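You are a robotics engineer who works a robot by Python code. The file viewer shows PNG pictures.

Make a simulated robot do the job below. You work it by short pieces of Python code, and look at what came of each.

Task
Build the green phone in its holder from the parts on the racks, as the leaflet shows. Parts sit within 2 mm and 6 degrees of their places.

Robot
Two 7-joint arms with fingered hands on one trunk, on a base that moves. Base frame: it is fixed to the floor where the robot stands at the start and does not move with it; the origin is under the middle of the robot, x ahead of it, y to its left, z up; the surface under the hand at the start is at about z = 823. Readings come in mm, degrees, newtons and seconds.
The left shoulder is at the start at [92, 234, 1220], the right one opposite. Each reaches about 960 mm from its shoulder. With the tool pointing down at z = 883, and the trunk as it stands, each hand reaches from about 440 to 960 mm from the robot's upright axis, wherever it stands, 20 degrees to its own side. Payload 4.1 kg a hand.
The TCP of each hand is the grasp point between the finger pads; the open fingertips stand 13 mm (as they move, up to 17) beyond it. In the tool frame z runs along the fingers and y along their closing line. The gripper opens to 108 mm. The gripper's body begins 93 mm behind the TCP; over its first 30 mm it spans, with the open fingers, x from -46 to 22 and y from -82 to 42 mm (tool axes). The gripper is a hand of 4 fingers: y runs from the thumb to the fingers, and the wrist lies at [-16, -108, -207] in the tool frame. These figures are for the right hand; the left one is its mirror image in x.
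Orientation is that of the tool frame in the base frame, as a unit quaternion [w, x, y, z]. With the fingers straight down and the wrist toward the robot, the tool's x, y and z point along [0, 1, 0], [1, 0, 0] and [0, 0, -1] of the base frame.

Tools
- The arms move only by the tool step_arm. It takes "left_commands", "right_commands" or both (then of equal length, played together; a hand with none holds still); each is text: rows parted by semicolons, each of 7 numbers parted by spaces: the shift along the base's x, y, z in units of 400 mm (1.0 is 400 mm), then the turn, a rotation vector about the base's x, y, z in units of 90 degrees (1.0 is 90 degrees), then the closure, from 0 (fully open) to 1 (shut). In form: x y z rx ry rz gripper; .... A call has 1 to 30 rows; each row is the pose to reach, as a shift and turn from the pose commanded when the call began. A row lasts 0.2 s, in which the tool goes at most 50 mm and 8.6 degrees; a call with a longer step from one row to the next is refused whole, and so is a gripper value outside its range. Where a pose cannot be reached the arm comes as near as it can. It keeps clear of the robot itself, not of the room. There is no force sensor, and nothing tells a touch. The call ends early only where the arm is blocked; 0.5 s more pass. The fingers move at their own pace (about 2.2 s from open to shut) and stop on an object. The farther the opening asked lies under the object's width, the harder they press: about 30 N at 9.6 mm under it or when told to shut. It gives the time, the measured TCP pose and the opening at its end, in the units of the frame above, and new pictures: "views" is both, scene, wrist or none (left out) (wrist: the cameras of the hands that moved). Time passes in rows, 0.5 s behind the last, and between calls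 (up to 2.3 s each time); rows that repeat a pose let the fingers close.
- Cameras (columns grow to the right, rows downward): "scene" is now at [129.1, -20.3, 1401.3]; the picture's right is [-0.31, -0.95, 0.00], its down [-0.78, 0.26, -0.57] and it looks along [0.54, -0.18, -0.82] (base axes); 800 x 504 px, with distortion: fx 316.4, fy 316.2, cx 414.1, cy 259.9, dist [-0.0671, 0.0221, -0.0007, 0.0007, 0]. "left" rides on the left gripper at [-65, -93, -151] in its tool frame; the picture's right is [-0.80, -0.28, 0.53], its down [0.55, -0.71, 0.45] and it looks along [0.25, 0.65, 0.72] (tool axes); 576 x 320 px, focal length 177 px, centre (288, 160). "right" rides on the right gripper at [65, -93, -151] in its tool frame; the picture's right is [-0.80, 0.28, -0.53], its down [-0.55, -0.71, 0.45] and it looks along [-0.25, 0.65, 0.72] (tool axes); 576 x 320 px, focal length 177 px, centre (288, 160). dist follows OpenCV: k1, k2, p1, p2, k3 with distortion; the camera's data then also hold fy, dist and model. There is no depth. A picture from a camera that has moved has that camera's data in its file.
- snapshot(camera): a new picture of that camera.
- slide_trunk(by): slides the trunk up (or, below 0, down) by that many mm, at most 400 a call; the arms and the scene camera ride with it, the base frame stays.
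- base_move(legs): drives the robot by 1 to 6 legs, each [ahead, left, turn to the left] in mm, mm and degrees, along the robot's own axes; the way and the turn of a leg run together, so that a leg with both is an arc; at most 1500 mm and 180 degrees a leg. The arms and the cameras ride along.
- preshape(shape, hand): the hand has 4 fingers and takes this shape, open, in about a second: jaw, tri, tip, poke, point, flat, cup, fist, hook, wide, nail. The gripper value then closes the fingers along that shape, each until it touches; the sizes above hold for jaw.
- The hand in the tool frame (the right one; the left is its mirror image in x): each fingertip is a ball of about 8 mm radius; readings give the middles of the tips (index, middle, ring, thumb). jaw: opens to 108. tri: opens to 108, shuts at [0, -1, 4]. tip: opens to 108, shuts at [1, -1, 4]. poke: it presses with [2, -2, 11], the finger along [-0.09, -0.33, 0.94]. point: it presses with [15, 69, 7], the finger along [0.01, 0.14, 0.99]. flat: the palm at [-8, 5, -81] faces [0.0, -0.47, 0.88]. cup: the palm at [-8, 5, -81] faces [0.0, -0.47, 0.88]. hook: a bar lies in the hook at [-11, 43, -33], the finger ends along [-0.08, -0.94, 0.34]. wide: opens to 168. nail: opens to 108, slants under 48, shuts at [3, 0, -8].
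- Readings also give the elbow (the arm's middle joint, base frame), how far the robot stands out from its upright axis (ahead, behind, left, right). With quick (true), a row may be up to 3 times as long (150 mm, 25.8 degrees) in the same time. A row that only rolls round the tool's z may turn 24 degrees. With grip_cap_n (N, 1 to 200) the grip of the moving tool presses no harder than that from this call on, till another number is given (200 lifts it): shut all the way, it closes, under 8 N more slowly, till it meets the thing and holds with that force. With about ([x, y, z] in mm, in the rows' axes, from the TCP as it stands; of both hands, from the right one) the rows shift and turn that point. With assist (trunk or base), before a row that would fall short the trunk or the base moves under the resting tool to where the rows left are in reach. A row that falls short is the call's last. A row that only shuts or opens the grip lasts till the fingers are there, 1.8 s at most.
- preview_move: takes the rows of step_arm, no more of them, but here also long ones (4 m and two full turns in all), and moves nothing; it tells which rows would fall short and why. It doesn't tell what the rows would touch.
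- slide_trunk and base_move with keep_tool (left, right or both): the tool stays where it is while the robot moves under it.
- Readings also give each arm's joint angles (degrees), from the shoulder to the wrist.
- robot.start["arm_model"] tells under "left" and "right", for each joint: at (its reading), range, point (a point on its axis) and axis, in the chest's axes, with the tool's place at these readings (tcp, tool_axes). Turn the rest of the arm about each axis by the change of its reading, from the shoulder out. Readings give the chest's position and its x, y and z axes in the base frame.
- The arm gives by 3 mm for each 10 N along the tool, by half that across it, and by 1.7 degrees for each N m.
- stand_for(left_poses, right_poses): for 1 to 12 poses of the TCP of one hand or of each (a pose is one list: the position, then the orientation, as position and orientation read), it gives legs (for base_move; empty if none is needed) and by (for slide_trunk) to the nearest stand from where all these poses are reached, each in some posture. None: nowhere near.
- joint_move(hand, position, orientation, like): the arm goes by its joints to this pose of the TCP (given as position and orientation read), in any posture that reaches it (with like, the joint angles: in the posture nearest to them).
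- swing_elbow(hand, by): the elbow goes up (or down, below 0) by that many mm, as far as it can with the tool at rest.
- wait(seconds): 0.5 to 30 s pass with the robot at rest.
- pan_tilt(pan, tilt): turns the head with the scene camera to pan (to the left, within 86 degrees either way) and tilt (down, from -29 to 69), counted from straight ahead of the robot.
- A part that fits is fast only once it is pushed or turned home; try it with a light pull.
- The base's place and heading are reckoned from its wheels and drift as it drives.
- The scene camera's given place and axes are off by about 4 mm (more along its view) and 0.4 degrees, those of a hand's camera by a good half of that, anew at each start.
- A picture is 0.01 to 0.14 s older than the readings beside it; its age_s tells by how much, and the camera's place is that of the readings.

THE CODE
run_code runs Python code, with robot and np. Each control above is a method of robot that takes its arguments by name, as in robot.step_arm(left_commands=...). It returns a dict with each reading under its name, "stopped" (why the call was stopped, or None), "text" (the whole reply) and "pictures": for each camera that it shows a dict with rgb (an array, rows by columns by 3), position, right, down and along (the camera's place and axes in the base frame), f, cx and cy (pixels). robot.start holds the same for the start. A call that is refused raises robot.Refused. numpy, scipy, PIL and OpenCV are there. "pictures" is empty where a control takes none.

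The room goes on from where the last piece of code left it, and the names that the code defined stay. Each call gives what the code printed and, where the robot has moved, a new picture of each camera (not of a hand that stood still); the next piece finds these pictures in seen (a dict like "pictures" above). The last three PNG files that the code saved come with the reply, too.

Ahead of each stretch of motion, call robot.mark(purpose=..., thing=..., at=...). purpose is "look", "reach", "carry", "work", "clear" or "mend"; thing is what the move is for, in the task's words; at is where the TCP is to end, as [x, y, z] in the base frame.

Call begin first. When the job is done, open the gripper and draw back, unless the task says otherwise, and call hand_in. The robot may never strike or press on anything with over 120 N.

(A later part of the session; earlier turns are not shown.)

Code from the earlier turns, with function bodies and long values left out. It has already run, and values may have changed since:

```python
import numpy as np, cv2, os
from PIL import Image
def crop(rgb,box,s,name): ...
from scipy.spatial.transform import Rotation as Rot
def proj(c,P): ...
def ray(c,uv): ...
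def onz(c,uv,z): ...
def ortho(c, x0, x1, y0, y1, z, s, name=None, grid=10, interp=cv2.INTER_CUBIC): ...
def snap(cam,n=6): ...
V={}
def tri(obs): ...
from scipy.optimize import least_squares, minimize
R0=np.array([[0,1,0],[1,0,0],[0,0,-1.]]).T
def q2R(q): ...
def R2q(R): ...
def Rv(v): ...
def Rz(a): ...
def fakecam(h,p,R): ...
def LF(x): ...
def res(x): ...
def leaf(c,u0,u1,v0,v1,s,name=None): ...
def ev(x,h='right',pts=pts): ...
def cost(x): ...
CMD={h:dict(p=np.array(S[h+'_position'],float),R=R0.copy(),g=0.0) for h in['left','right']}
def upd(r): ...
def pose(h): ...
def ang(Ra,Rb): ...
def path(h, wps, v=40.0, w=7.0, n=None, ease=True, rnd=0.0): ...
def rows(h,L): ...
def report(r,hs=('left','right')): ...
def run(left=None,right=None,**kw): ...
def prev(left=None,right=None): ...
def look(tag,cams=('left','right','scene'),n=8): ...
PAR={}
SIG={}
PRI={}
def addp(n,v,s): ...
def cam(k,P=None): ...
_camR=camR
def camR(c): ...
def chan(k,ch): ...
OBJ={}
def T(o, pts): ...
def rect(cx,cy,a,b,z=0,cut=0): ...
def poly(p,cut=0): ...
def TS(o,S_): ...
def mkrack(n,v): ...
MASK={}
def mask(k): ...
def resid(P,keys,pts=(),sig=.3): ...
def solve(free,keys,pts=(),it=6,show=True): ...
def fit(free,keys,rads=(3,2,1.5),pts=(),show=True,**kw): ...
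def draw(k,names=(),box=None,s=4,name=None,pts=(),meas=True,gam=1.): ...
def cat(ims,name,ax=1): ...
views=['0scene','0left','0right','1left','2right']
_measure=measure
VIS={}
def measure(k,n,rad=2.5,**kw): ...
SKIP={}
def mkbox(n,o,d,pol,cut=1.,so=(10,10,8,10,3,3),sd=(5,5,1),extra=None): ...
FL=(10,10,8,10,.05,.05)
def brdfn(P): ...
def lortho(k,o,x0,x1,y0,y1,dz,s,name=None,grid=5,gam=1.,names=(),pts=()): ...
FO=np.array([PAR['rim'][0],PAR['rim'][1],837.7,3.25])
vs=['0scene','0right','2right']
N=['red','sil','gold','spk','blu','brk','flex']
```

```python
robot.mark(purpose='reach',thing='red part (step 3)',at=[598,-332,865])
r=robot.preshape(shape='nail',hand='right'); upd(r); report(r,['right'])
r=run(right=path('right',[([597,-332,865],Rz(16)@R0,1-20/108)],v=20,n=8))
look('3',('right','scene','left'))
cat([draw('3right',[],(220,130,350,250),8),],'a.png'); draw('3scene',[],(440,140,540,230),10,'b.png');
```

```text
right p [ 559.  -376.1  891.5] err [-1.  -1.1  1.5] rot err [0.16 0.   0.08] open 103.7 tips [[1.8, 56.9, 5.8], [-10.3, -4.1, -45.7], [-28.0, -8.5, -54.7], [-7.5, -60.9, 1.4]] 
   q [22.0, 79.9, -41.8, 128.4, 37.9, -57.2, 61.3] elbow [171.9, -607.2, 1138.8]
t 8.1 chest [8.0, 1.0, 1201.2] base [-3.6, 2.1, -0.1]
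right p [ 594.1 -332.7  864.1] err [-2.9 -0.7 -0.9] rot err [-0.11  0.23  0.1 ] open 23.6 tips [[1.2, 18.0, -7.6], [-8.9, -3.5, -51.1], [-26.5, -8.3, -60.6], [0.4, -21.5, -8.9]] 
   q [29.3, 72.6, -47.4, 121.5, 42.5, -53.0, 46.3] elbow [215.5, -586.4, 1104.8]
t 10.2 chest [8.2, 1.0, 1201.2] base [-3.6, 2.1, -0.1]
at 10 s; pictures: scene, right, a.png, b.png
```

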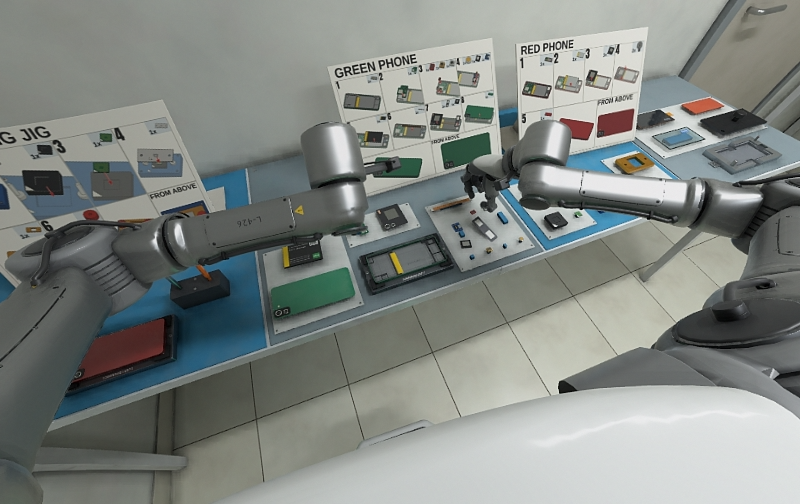

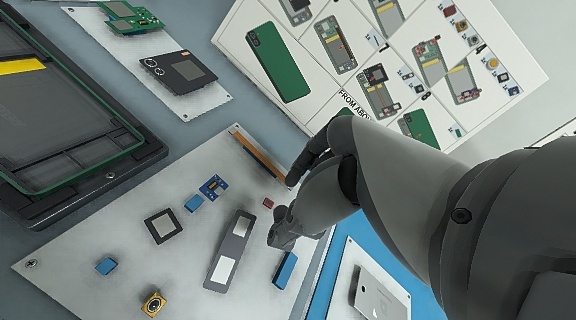

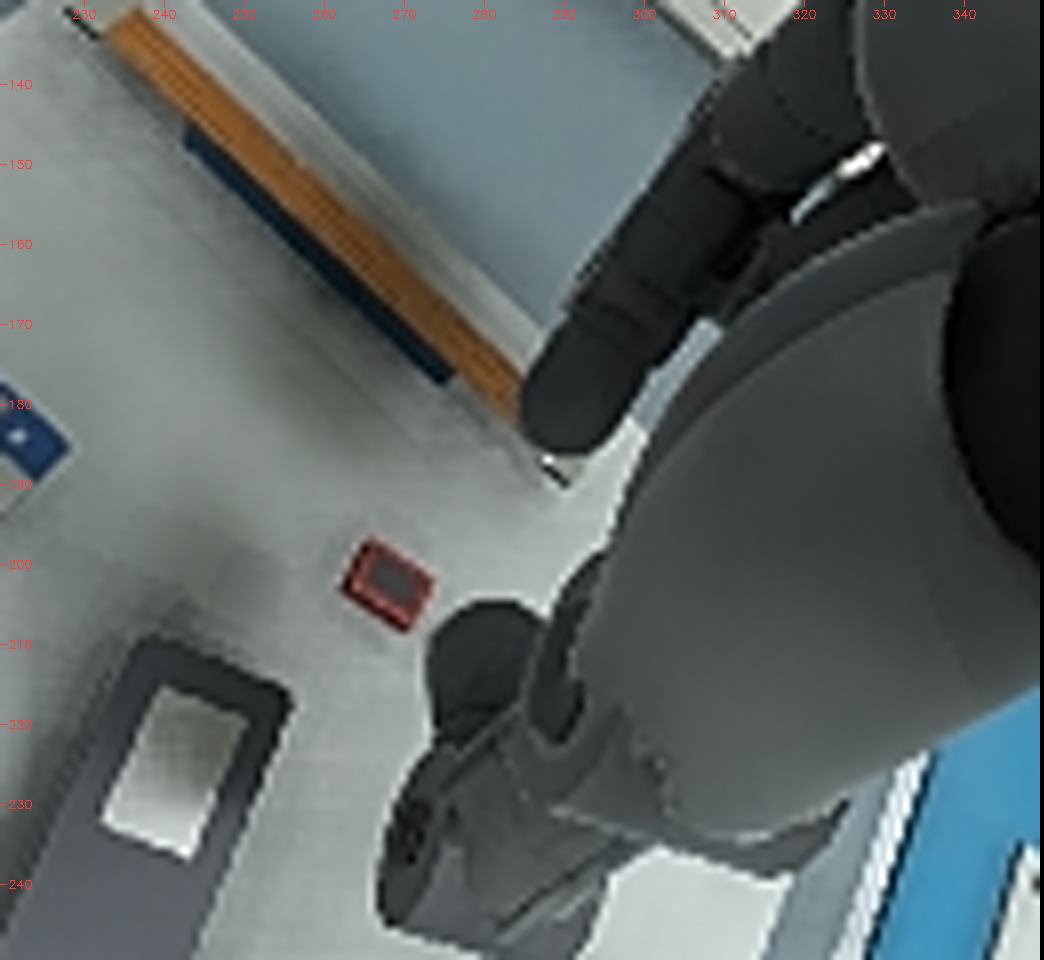

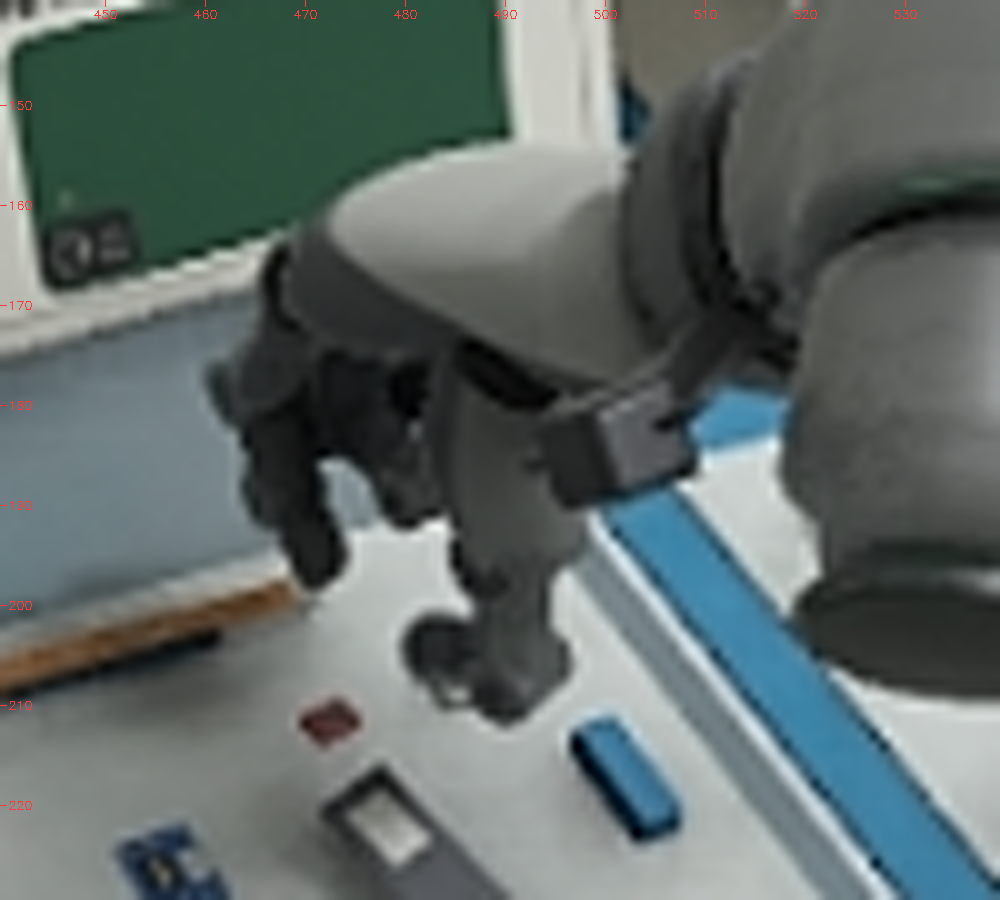

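```python
w=robot.wait(seconds=0.5); upd(w); report(w,['right']); look('3',('right','scene','left'))
NOM={'right':(np.array([65.,-93,-151]),None),'left':(np.array([-65.,-93,-151]),None)}
Ms=[_camR(V[k])@q2R(V[k]['st'][V[k]['cam']+'_orientation'])*(1 if V[k]['cam']=='right' else np.array([[1,-1,-1],[-1,1,1],[-1,1,1]])) for k in V if V[k]['cam']!='scene']
Mr=Rot.from_matrix(Ms).mean().as_matrix(); print(Mr.round(4))
NOM={'right':(np.array([65.,-93,-151]),Mr),'left':(np.array([-65.,-93,-151]),Mr*np.array([[1,-1,-1],[-1,1,1],[-1,1,1]]))}
MOUNT=NOM
def tcp(k,P=None,v=True):
    P=P or PAR; c=V[k]; h=c['cam']; cam(k); m=P['v_'+k]*v; R=c['R_']; pc=c['position']+R.T@m[:3]; Rt=(Rv(m[3:])@R).T@NOM[h][1]
    return pc-Rt@NOM[h][0],Rt
def tips(k,P=None):
    p,R=tcp(k,P); return np.array(V[k]['st'][V[k]['cam']+'_fingertips'])@R.T+p
MASK['3scene']=[[(0,200),(370,120),(370,240),(0,300)],[(455,150),(800,100),(800,260),(510,215),(465,205)]]
STAT=['rA','rB','rC','stripe']
views=['0scene','0left','0right','1left','2right','3right']
def loc(k,objs=None,show=True,rads=(4,2.5,1.5)):
    cam(k); fit(['v_'+k],[(k,n) for n in (objs or STAT)],rads=rads,show=show)
for k in['3right','3scene','3left']: loc(k)
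for k in V:
    if V[k]['cam']!='scene': print(k,tcp(k)[0].round(1),V[k]['st'][V[k]['cam']+'_position'])
tp=tips('3right')
cat([draw('3right',[],(260,160,320,250),10,pts=tp[[0,3]],gam=.6),draw('3scene',[],(455,175,505,220),14,pts=tp[[0,3]],gam=.6)],'a.png')
cat([draw('2right',[],(245,130,320,290),7,pts=tips('2right'),gam=.6),draw('1left',[],(255,130,330,290),7,pts=tips('1left'),gam=.6)],'b.png');
```

```text
right p [ 593.8 -332.5  864.1] err [-3.2 -0.5 -0.9] rot err [-0.11  0.23  0.1 ] open 18.8 tips [[1.8, 15.1, -7.5], [-8.9, -3.5, -51.1], [-26.5, -8.3, -60.6], [0.9, -17.0, -10.3]] 
   q [29.3, 72.6, -47.3, 121.6, 42.4, -53.0, 46.4] elbow [216.4, -583.6, 1107.0]
t 10.7 chest [8.2, 1.0, 1201.2] base [-3.6, 2.1, -0.1]
[[-0.7972  0.2828 -0.5334]
 [-0.5495 -0.7058  0.4471]
 [-0.25    0.6495  0.7181]]
n 128 med px 0.061 out 0.02
  v_3right [ 0.92  0.56  0.68 -0.05 -0.07  0.07] +- [0.18 0.15 0.11 0.03 0.05 0.03]
n 88 med px 0.057 out 0.0
  v_3scene [-0.03 -0.02  0.15 -0.01 -0.02 -0.02] +- [0.37 0.37 0.27 0.03 0.03 0.03]
n 135 med px 0.051 out 0.01
  v_3left [-0.8  -0.23 -0.42 -0.03  0.05 -0.03] +- [0.17 0.24 0.16 0.05 0.04 0.03]
0left [ 689.2   39.2 1159.2] [689.7, 37.8, 1157.3]
0right [ 468.5 -445.7 1098.5] [468.5, -445.9, 1098.2]
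1left [608.4 -34.7 925.9] [607.1, -37.4, 926.4]
1right [ 716.4 -465.5  969.4] [716.3, -464.6, 969.4]
2right [ 558.8 -376.3  889.3] [558.9, -376.0, 891.6]
3right [ 595.  -333.3  864.4] [593.8, -332.5, 864.1]
3left [608.1 -35.2 926. ] [607.1, -37.8, 926.6]
at 11 s; pictures: scene, right, a.png, b.png
```

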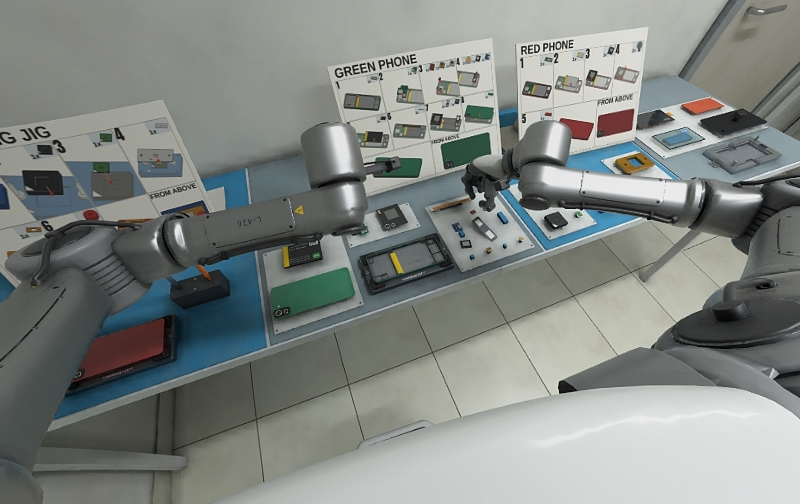

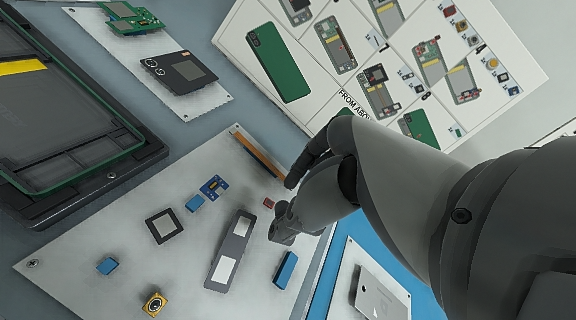

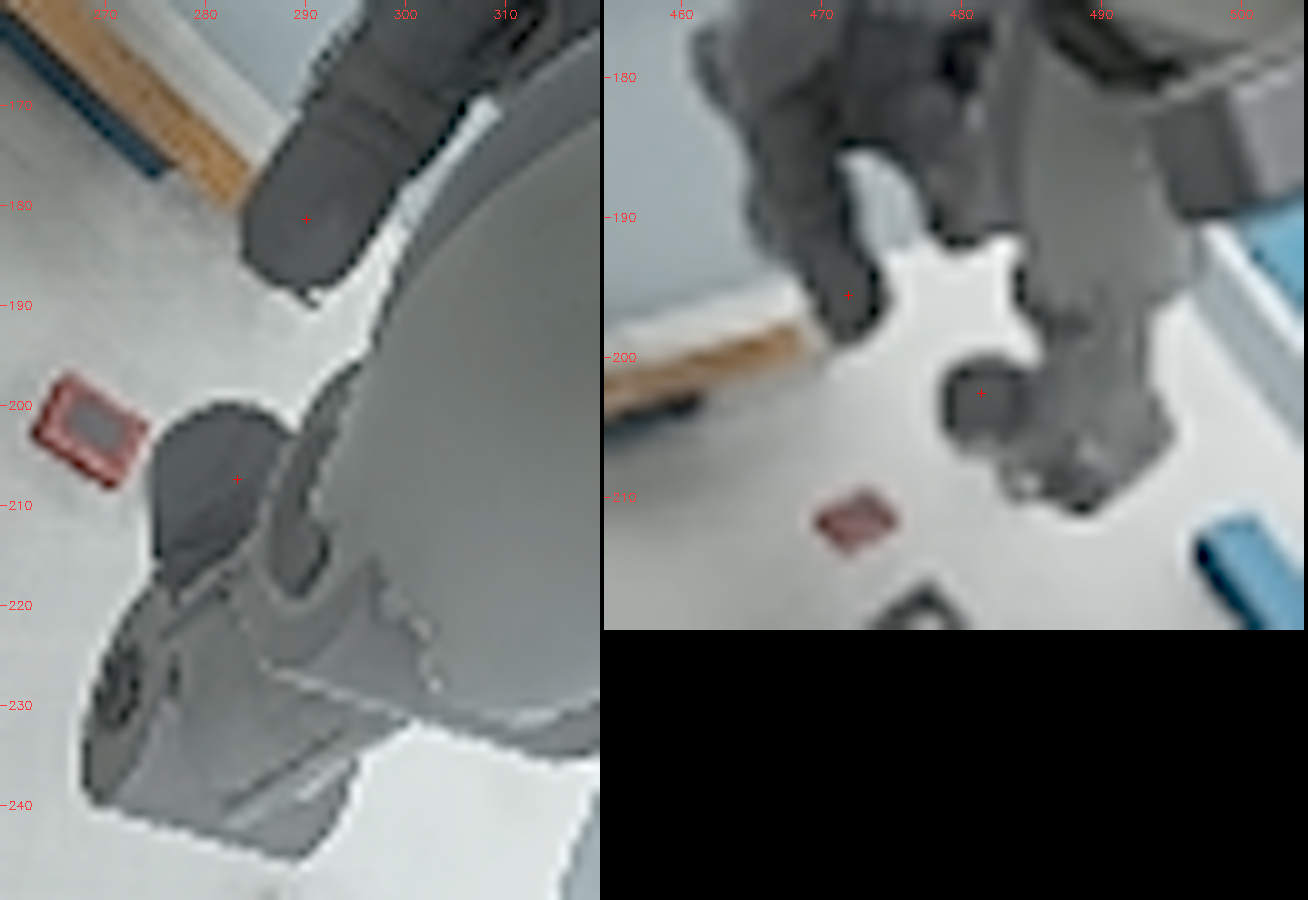

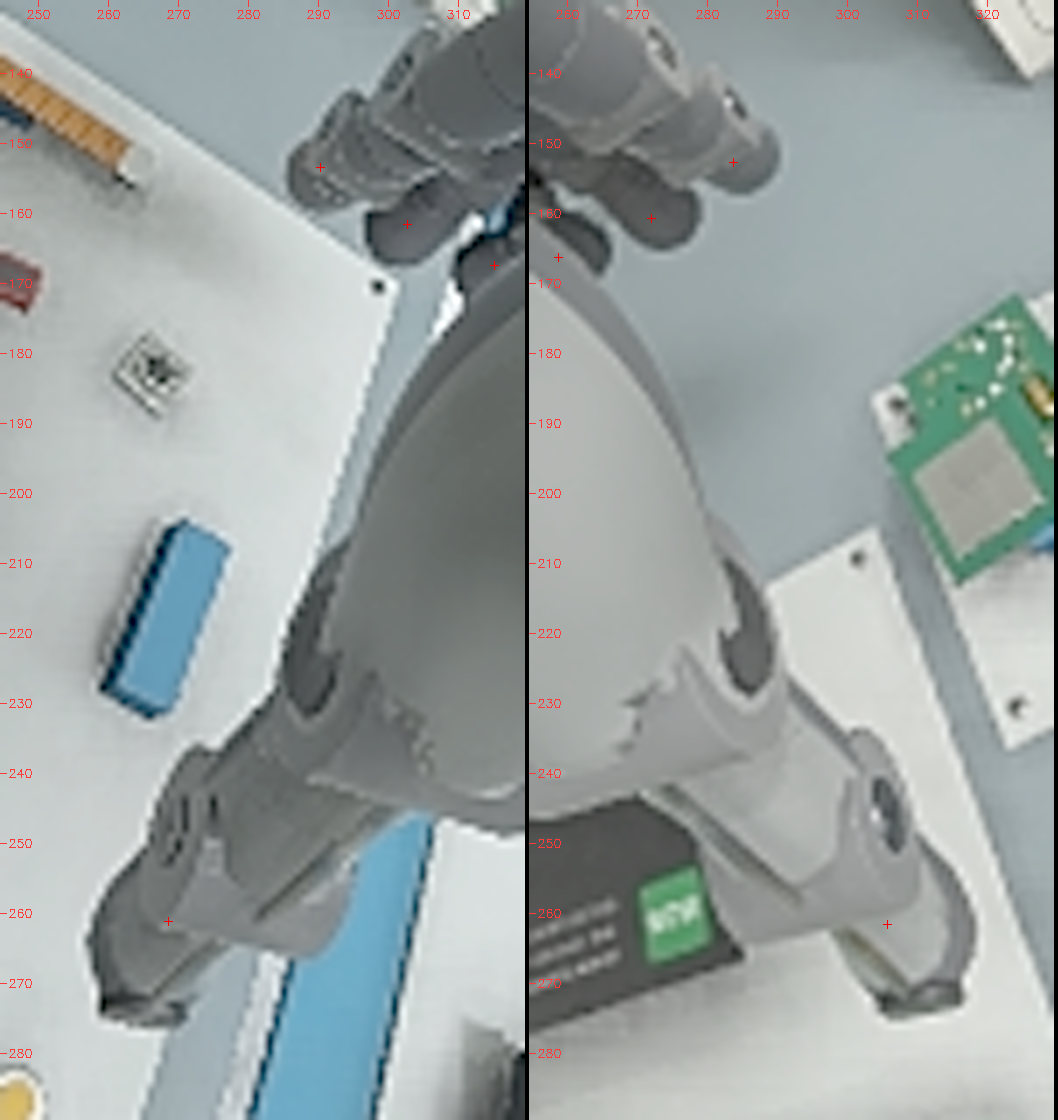

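```python
_addp=addp
def addp(n,v,s):
    if n.startswith('v_'): s=[.6,.6,.6,.12,.12,.12]
    _addp(n,v,s)
for n in SIG:
    if n.startswith('v_'): SIG[n][:3]=.6
def tippt(k,ko,i,uv,s=.7): return (k,(lambda P,ko=ko,i=i:tips(ko,P)[i]),np.array(uv,float),s)
PTS=[tippt('3right','3right',0,(289.9,182.3)),tippt('3right','3right',3,(282.8,207.9)),tippt('3scene','3right',0,(472,196),.4),tippt('3scene','3right',3,(481.7,203),.4),
     tippt('2right','2right',0,(290.7,155),1),tippt('2right','2right',1,(302,162.2),1),tippt('1left','1left',0,(285.3,152.5),1),tippt('1left','1left',1,(273.8,160.2),1)]
views=['0scene','0left','0right','1left','2right','3right','3scene']
keys=[(k,n) for k in views for n in STAT+['rim']]+[(k,'top') for k in views[:6]]
fit(['rA','rAd','rB','rBd','rC','rCd','stripe','striped','rim','rimd','top','topd','topx','m_left','m_right','m_scene']+['v_'+k for k in views],keys,rads=(2,),pts=PTS,thr=2.5)
fit(['brd','brdd','brdx'],[(k,'brd') for k in views[:6]],rads=(2,1.5),chunk=5)
robot.mark(purpose='reach',thing='main board',at=[638,-53,841])
r=robot.preshape(shape='tri',hand='left'); upd(r); report(r,['left'])
pb=T(PAR['brd'][:4],[0,-10.5,0])
r=run(left=path('left',[([pb[0],pb[1],868],Rz(PAR['brd'][3])@R0,1-76/108)],v=18))
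look('4',('left','scene','right'))
```

```text
n 1217 med px 0.058 out 0.02
  rA [532.68  79.28 824.5    3.3 ] +- [1.01 0.86 1.06 0.14]
  rAd [205.16 180.56] +- [0.5  0.45]
  rB [ 633.07 -103.4   824.71    3.37] +- [0.89 0.62 1.03 0.13]
  rBd [ 86.01 175.27] +- [0.2  0.37]
  rC [ 554.48 -323.35  824.87    3.42] +- [0.78 0.57 1.02 0.12]
  rCd [207.98 189.62] +- [0.42 0.4 ]
  stripe [ 502.84 -105.84  838.63    3.22    0.      0.  ] +- [0.82 0.63 1.02 0.25 0.05 0.05]
  striped [55.5  10.79  0.  ] +- [0.44 0.09 0.01]
  rim [ 503.78 -128.37  845.14    3.32] +- [0.77 0.61 1.   0.12]
  rimd [ 71.71 160.36] +- [0.16 0.35]
  top [ 639.66 -133.6   835.09    6.58    0.21   -0.28] +- [0.87 0.59 1.02 0.2  0.25 0.26]
  topd [68.78 57.19  1.37] +- [0.26 0.21 0.27]
  topx [ 7.04 -2.   30.31 28.31] +- [0.14 0.12 0.23 0.19]
  m_left [-1.38  1.51  0.45 -0.1   0.1  -0.07] +- [0.77 0.67 0.99 0.11 0.11 0.11]
  m_right [ 2.38 -1.34 -2.25 -0.13  0.17  0.07] +- [0.47 0.5  1.   0.1  0.1  0.11]
  m_scene [-1.23 -1.01 -2.06  0.04 -0.14  0.05] +- [1.6  1.31 1.39 0.12 0.13 0.13]
  v_0scene [ 0.01 -0.02 -0.1   0.   -0.    0.02] +- [0.55 0.55 0.47 0.09 0.09 0.09]
  v_0left [-0.44  0.06  0.24 -0.02  0.16  0.01] +- [0.53 0.54 0.52 0.09 0.09 0.09]
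  v_0right [-0.1  -0.34  0.28  0.04 -0.02 -0.04] +- [0.49 0.47 0.49 0.07 0.08 0.07]
  v_1left [ 0.51  0.05 -0.18 -0.01 -0.16 -0.03] +- [0.48 0.5  0.51 0.09 0.09 0.09]
  v_2right [-0.37  0.09 -0.69  0.01  0.12  0.02] +- [0.4  0.39 0.39 0.07 0.08 0.07]
  v_3right [ 0.53  0.33  0.29 -0.05 -0.03  0.04] +- [0.4  0.38 0.41 0.07 0.08 0.07]
  v_3scene [-0.04 -0.    0.08  0.   -0.01 -0.01] +- [0.55 0.55 0.47 0.09 0.09 0.09]
n 197 med px 0.104 out 0.03
  brd [636.73 -41.84 834.45  11.1    0.98  -0.79] +- [0.15 0.12 0.2  0.29 0.41 0.34]
  brdd [63.94 45.67 14.38 10.91 14.84 26.72  1.27] +- [0.35 0.22 0.35 0.36 0.24 0.32 0.23]
  brdx [ -2.61   7.96  21.99  22.   -21.12 -13.19  17.02  12.59   2.4 ] +- [0.22 0.18 0.24 0.26 0.22 0.21 0.25 0.2  0.25]
left p [607.  -37.8 926.6] err [-3.  -2.8  1.6] rot err [-0.39 -0.26 -0.06] open 105.2 tips [[-10.5, 60.7, 4.4], [10.7, 60.4, 4.5], [27.0, -6.4, -55.4], [7.3, -61.1, 2.0]] 
   q [65.7, 25.2, -71.2, 112.3, 32.5, -100.6, 96.0] elbow [446.6, 301.7, 1078.9]
t 11.6 chest [8.2, 1.0, 1201.2] base [-3.6, 2.1, -0.1]
left p [635.9 -52.6 869.6] err [-2.9 -0.5  1.6] rot err [-0.23 -0.1  -0.07] open 85.0 tips [[-8.5, 44.6, 4.2], [9.6, 44.1, 3.8], [27.5, -7.0, -59.2], [6.0, -52.4, 2.7]] 
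   q [63.8, 19.7, -74.7, 99.7, 28.4, -96.2, 99.1] elbow [435.7, 271.9, 1058.0]
t 13.3 chest [8.7, 1.4, 1203.4] base [-3.6, 2.1, -0.1]
at 13 s; pictures: scene, left
```

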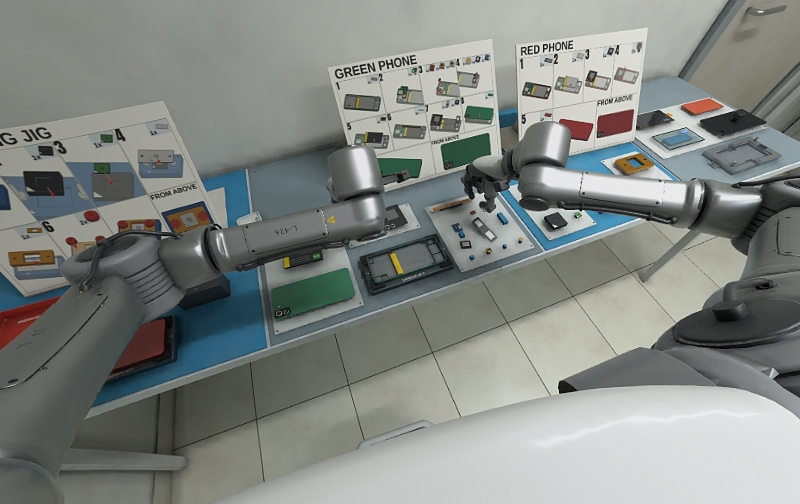

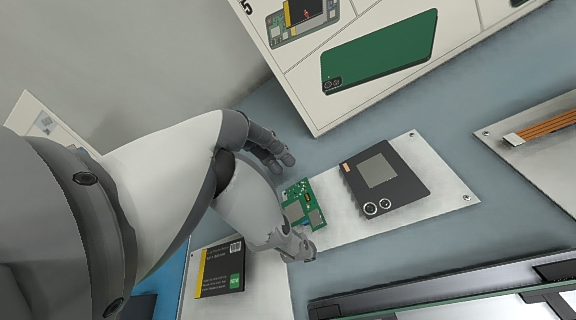

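```python
def settle():
    w=robot.wait(seconds=0.5); upd(w)
settle(); report({},['left']); look('4',('left','scene','right'))
MASK['4left']=[[(0,120),(110,165),(215,108),(245,110),(298,160),(292,172),(278,178),(290,225),(312,238),(320,255),(285,266),(250,250),(215,212),(150,280),(150,320),(0,320)]]
loc('4left',STAT+['top','rim']); 
fit(['brd','brdd','brdx'],[(k,'brd') for k in views[:6]+['4left']],rads=(2,1.5),chunk=5)
def inobj(n,X):
    o=PAR[n] if isinstance(n,str) else n; Ro=(T(o,np.eye(3))-o[:3]).T; return (np.atleast_2d(X)-o[:3])@Ro
print(tcp('4left')[0],CMD['left']['p']); print(inobj('brd',tips('4left')).round(1))
draw('4left',['brd'],(255,140,345,275),8,'a.png',pts=tips('4left'));
```

```text
left p [636.1 -52.6 869.7] err [-2.7 -0.5  1.7] rot err [-0.23 -0.1  -0.07] open 75.4 tips [[-8.5, 44.6, 4.2], [9.6, 44.1, 3.8], [26.6, -8.0, -59.3], [4.9, -46.2, 2.7]] 
   q [63.7, 19.8, -74.7, 99.7, 28.4, -96.2, 99.1] elbow [435.7, 271.9, 1058.0]
t 13.9 chest [8.7, 1.4, 1203.4] base [-3.6, 2.1, -0.1]
n 173 med px 0.057 out 0.01
  v_4left [-0.83 -0.02  0.14 -0.   -0.06 -0.02] +- [0.17 0.2  0.1  0.05 0.05 0.03]
n 242 med px 0.075 out 0.01
  brd [636.44 -41.82 834.99  10.28   0.6    0.11] +- [0.11 0.1  0.17 0.23 0.37 0.27]
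  brdd [64.34 45.3  14.64 10.96 14.86 27.13  1.47] +- [0.28 0.2  0.33 0.31 0.19 0.25 0.2 ]
  brdx [ -2.35   7.86  22.24  22.05 -20.88 -13.81  17.18  12.67   1.68] +- [0.18 0.16 0.21 0.25 0.17 0.17 0.2  0.16 0.21]
[637.69126354 -51.71747428 868.31907722] [638.7503289  -52.14233935 868.        ]
[[ 44.1 -17.6  29.5]
 [ 43.4   0.5  29.6]
 [ -9.1  17.8  92.3]
 [-46.9  -5.4  30.6]]
at 14 s; pictures: scene, left, a.png
```

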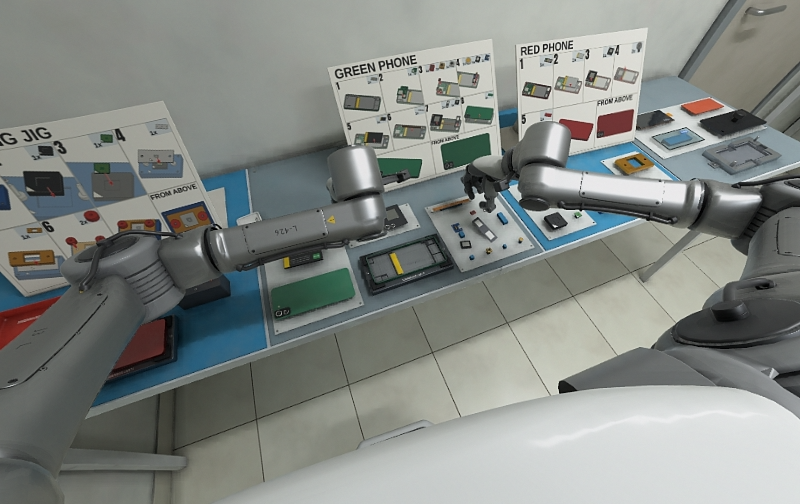

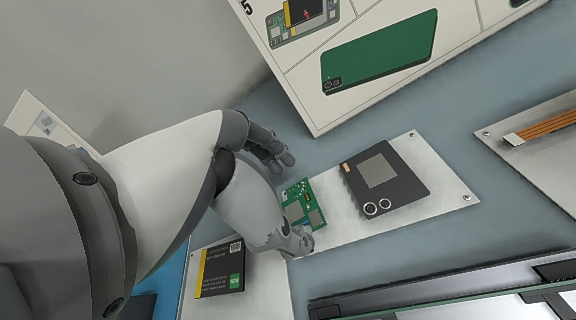

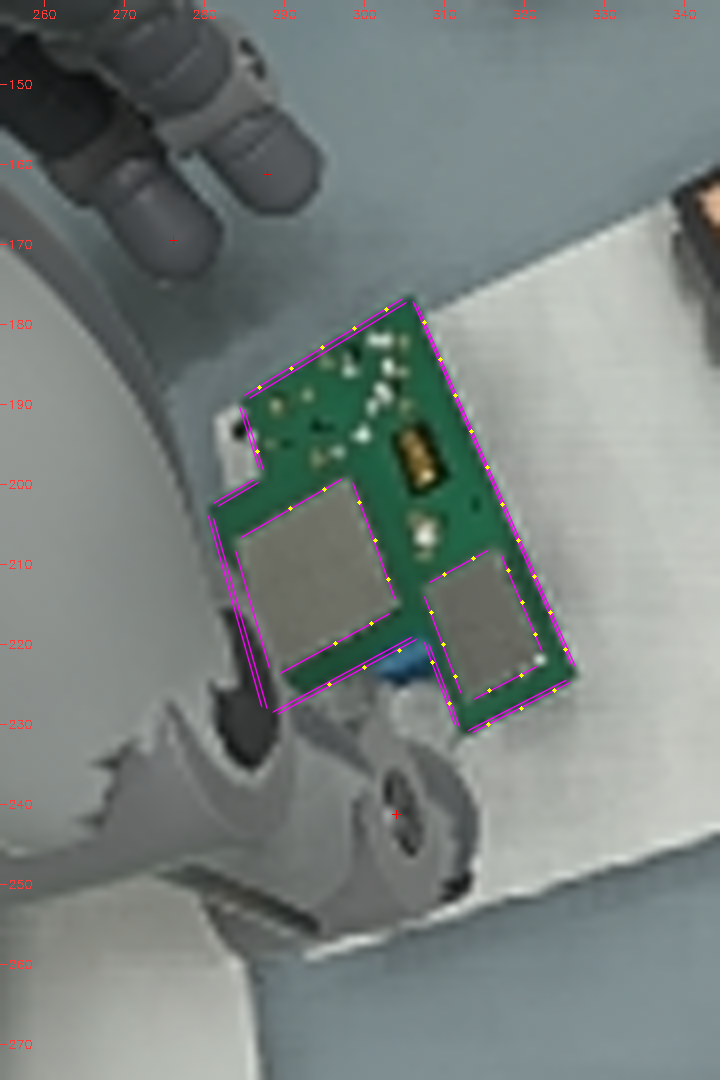

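```python
d=Rz(PAR['brd'][3])@np.array([1.4,-2.0,0])+[0,0,-26.5]
p0=CMD['left']['p']
r=run(left=path('left',[(p0+d*[1,1,.6],None,None),(p0+d,None,None)],v=8),)
look('5',('left',),4); MASK['5left']=MASK['4left']; loc('5left',STAT+['top','rim'])
print(inobj('brd',tips('5left')).round(1))
draw('5left',['brd'],(255,140,345,275),7,'a.png',pts=tips('5left'));
```

```text
left p [639.8 -54.1 842.6] err [-0.7 -0.2  1.1] rot err [-0.23 -0.1  -0.07] open 75.1 tips [[-8.5, 44.6, 4.2], [9.6, 44.1, 3.8], [26.6, -8.0, -59.3], [4.9, -46.2, 2.7]] 
   q [62.5, 19.1, -76.9, 97.1, 26.8, -93.3, 99.8] elbow [433.2, 270.7, 1047.7]
t 15.4 chest [8.6, 1.3, 1203.4] base [-3.6, 2.1, -0.1]
n 166 med px 0.071 out 0.01
  v_5left [ 0.26 -0.26  0.9   0.05 -0.08  0.03] +- [0.15 0.17 0.09 0.05 0.04 0.03]
[[ 45.6 -19.4   2.7]
 [ 44.8  -1.3   2.8]
 [ -7.6  16.   65.5]
 [-45.4  -7.2   3.8]]
at 15 s; pictures: scene, left, a.png
```

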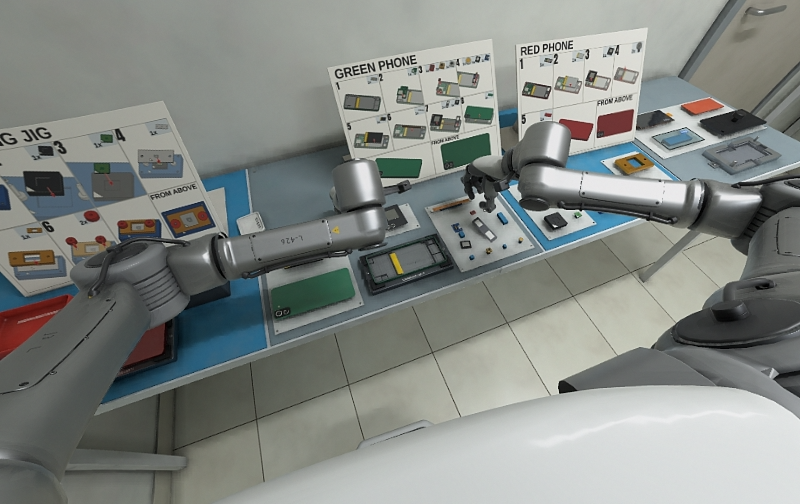

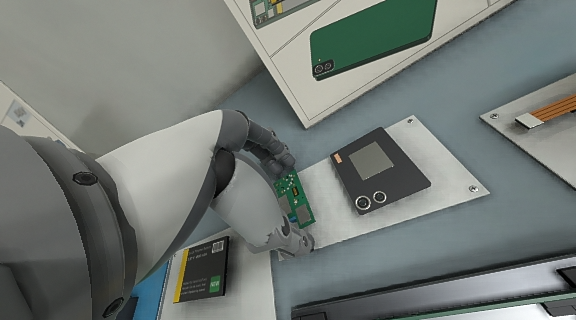

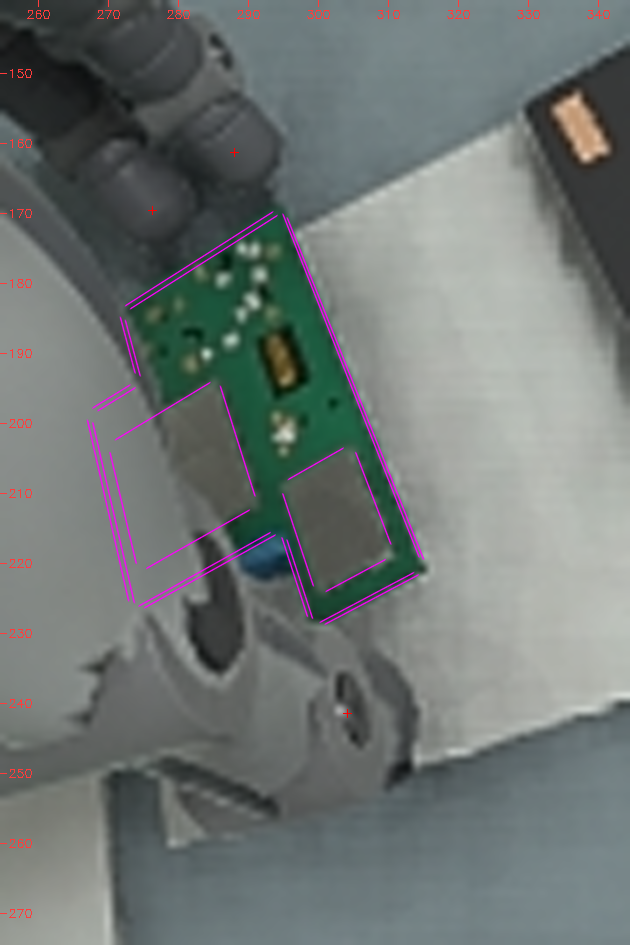

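```python
def grip(h,g,cap=None,n=1,**kw):
    L=[(CMD[h]['p'],CMD[h]['R'],g)]*n
    if cap: kw['grip_cap_n']=cap
    return run(**{h:L},**kw)
r=grip('left',1.0,4)
look('6',('left',),4)
draw('6left',['brd'],(255,140,345,275),7,'a.png',pts=tips('6left'));
```

```text
left p [640.  -53.8 843.1] err [-0.5  0.1  1.6] rot err [-0.23 -0.1  -0.07] open 61.5 tips [[-10.0, 38.1, 3.7], [8.3, 38.1, 4.6], [27.6, -7.6, -63.1], [4.5, -38.6, 2.2]] 
   q [62.5, 19.1, -76.8, 97.1, 26.8, -93.3, 99.8] elbow [433.2, 270.7, 1047.7]
t 16.7 chest [8.6, 1.4, 1203.4] base [-3.6, 2.1, -0.1]
at 17 s; pictures: scene, left, a.png
```

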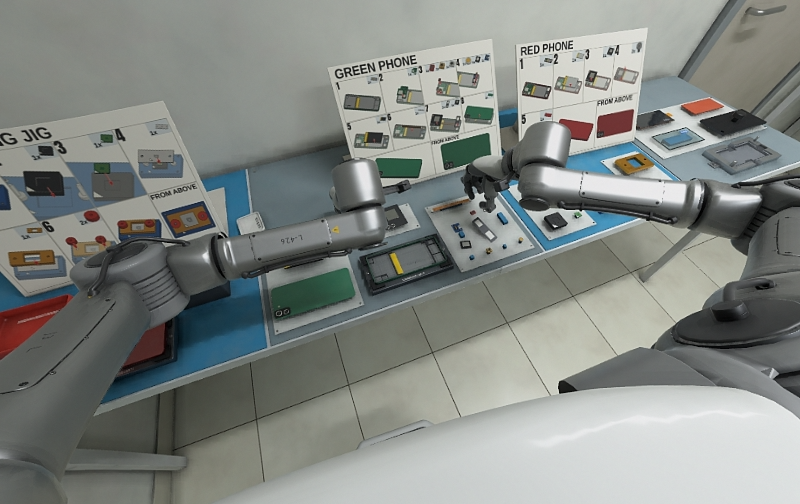

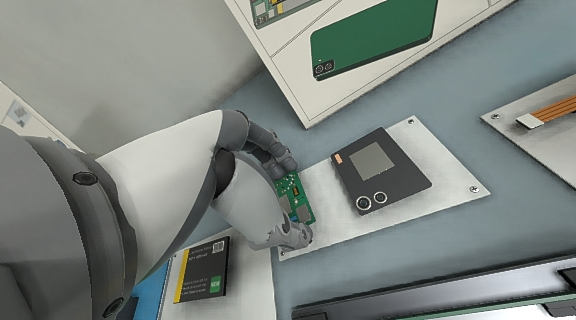

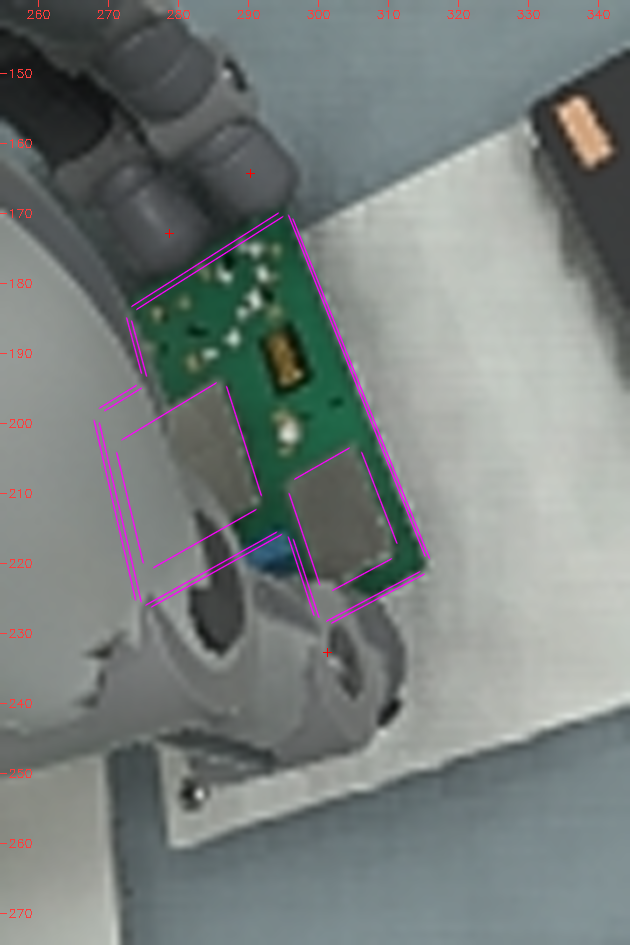

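```python
def FOo(): return np.array([PAR['rim'][0],PAR['rim'][1],PAR['stripe'][2],PAR['rim'][3]])
def FW(x,y,z=0): return T(FOo(),[x,y,z])
def oR(o): return (T(o,np.eye(3))-o[:3]).T
def R2o(p,R):
    f=lambda a:Rot.from_matrix((Rz(a[0])@Rv([a[1],a[2],0])).T@R).as_rotvec()
    a=least_squares(f,[np.degrees(np.arctan2(R[1,0],R[0,0])),0,0]).x; return np.r_[p,a]
def goal(h,o,pt,Rt):
    # command that takes the held object from pose o to (pt,Rt)
    dR=Rt@oR(o).T; k=LASTV[h]; pa,Ra=tcp(k)
    pn=pt+dR@(pa-o[:3]); return CMD[h]['p']+(pn-pa), dR@CMD[h]['R']
def carry(n,h):
    # move the model of a held object along with the hand, by the commands
    p0,R0_=HELD[n]; dR=CMD[h]['R']@R0_.T; o=PAR[n]
    PAR[n]=R2o(CMD[h]['p']+dR@(o[:3]-p0),dR@oR(o)); PRI[n]=PAR[n].copy(); HELD[n]=(CMD[h]['p'].copy(),CMD[h]['R'].copy())
def hold(n,h): HELD[n]=(CMD[h]['p'].copy(),CMD[h]['R'].copy())
HELD={}; LASTV={'left':'6left'}
MASK['6left']=[[(0,120),(110,165),(215,108),(245,110),(299,162),(293,170),(274,181),(289,221),(306,222),(314,235),(312,250),(275,256),(250,250),(215,212),(150,280),(150,320),(0,320)]]
loc('6left',STAT+['top','rim'],show=False)
PRI['brd']=PAR['brd'].copy(); SIG['brd']=np.array([2,2,2,3,2,2.])
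fit(['brd'],[('6left','brd')],rads=(2,1.5),chunk=5); hold('brd','left')
print(FOo())
pg,Rg=goal('left',PAR['brd'],FW(0,55.4,21),Rz(FOo()[3])); print(pg)
robot.mark(purpose='carry',thing='main board',at=list(pg-[0,0,11]))
p0=CMD['left']['p']
r=run(left=path('left',[(p0+[0,0,14],None,None,7),(p0+[-15,-3,30],None,None,15),(pg+[20,4,5],Rg,None,22),(pg,Rg,None,12)],rnd=.6))
carry('brd','left'); look('7',('left','scene')); MASK['7left']=MASK['6left']
loc('7left',STAT+['top','rim']); draw('7left',['brd','rim','stripe'],(230,120,450,320),6,'a.png');
```

```text
n 23 med px 0.063 out 0.0
  brd [637.46 -41.31 833.94  10.24   0.63   0.01] +- [0.56 0.54 1.09 0.55 1.52 1.54]
[ 503.7755734  -128.3656444   838.62809868    3.3179741 ]
[502.18877137 -85.70236714 867.31579978]
left p [500.3 -86.9 867.3] err [-1.9 -1.2 -0. ] rot err [-0.19  0.02  0.28] open 0.0 tips [[-10.8, 3.7, 5.0], [8.4, 4.1, 4.6], [26.8, -8.5, -59.7], [-0.8, -8.7, 4.7]] 
   q [59.4, 16.1, -80.1, 118.1, 23.7, -109.0, 106.6] elbow [419.9, 255.1, 1019.5]
t 19.6 chest [8.5, 1.5, 1201.4] base [-3.6, 2.1, -0.1]
n 170 med px 0.109 out 0.0
  v_7left [ 0.55  0.1   1.06  0.07 -0.07 -0.07] +- [0.2  0.14 0.09 0.03 0.04 0.02]
at 20 s; pictures: scene, left, a.png
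```

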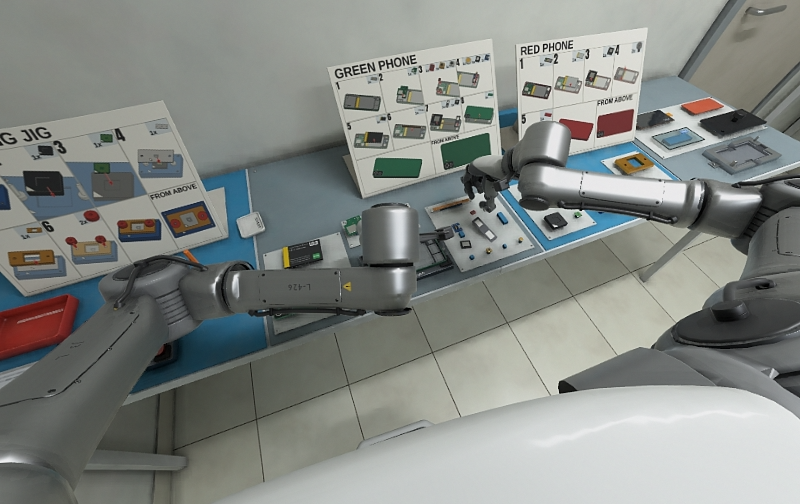

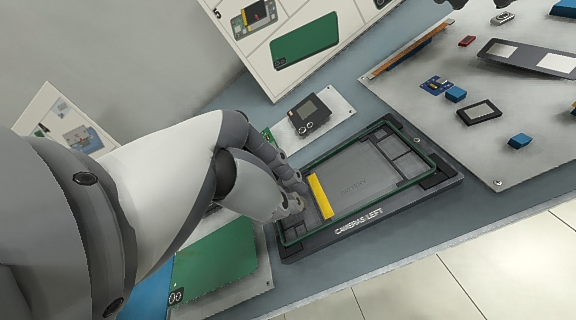

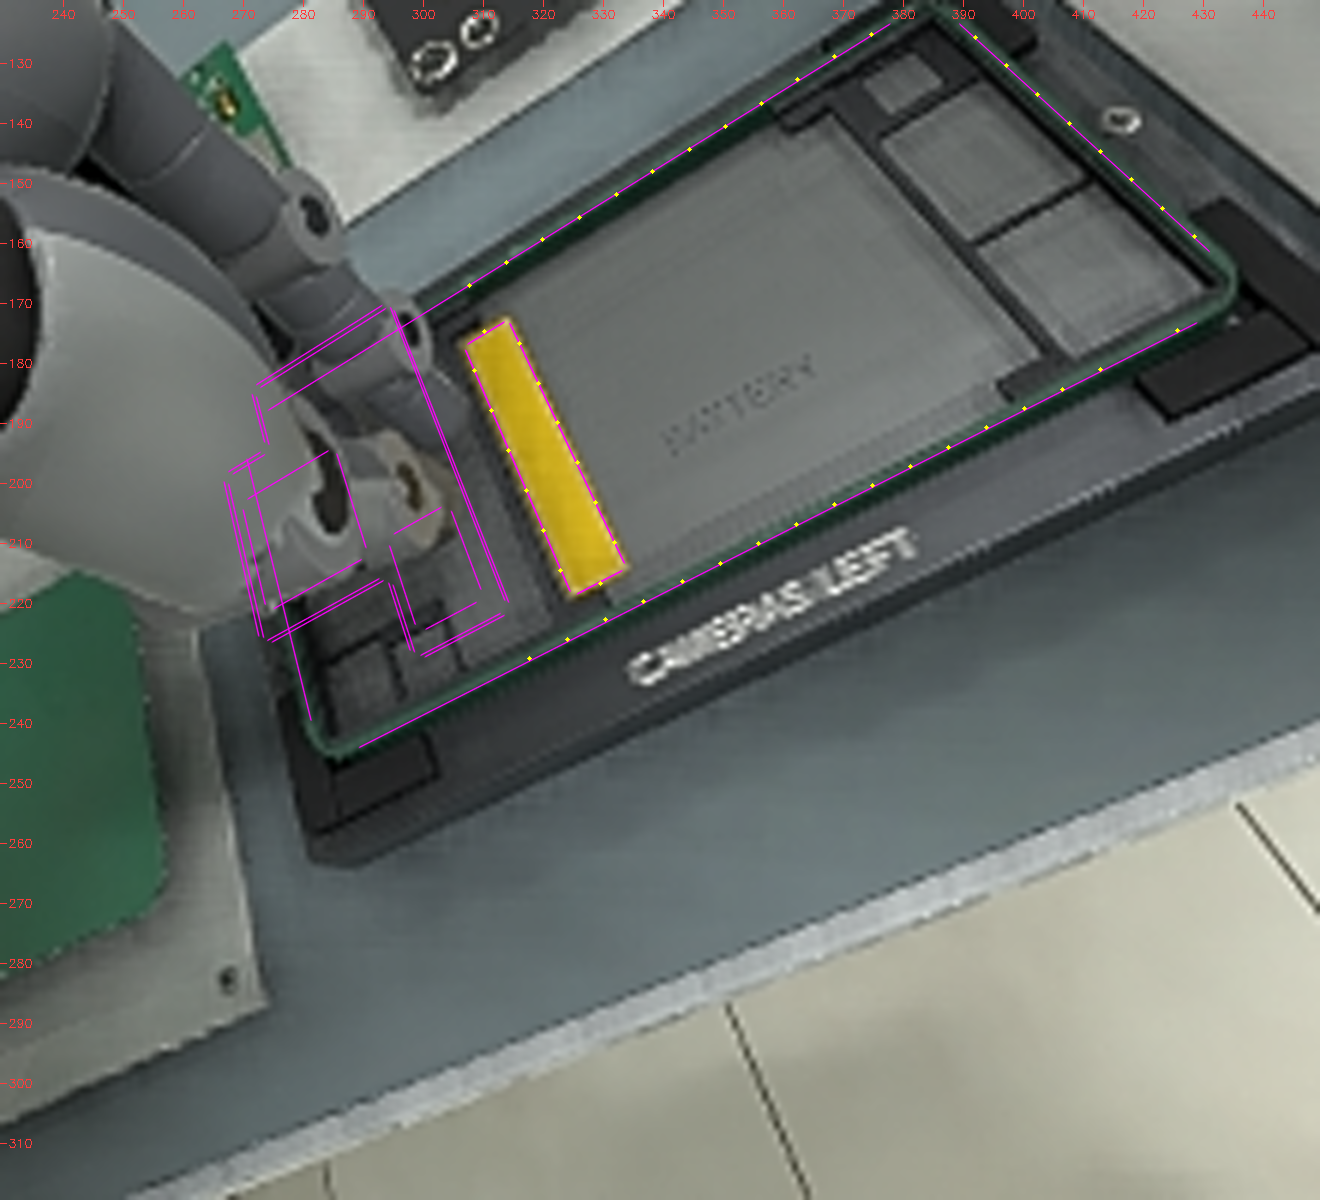

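```python
look('7',('right',)); loc('7right',STAT+['top','rim'],show=False)
PAR['brd']=np.array([636.44,-41.82,834.99,10.28,0,0]); PRI['brd']=PAR['brd'].copy(); SIG['brd']=np.array([10,10,5,10,10,10.])
MASK['7left']=[[(0,120),(110,165),(215,108),(245,110),(300,170),(311,187),(306,210),(290,216),(262,226),(215,212),(150,280),(150,320),(0,320)],[(430,0),(576,0),(576,12),(430,14)]]
fit(['brd'],[('7left','brd'),('7right','brd')],rads=(3,2,1.5),chunk=5)
cat([draw('7right',['brd'],(85,0,175,50),9),draw('7left',['brd'],(250,115,290,160),9)],'a.png')
draw('7left',[],(420,0,576,110),8,'b.png',pts=tips('7right'));
```

```text
n 45 med px 0.073 out 0.0
  brd [633.53 -43.03 835.07  10.04   0.71   0.08] +- [0.28 0.38 0.32 0.35 0.42 0.27]
at 20 s; pictures: a.png, b.png
```

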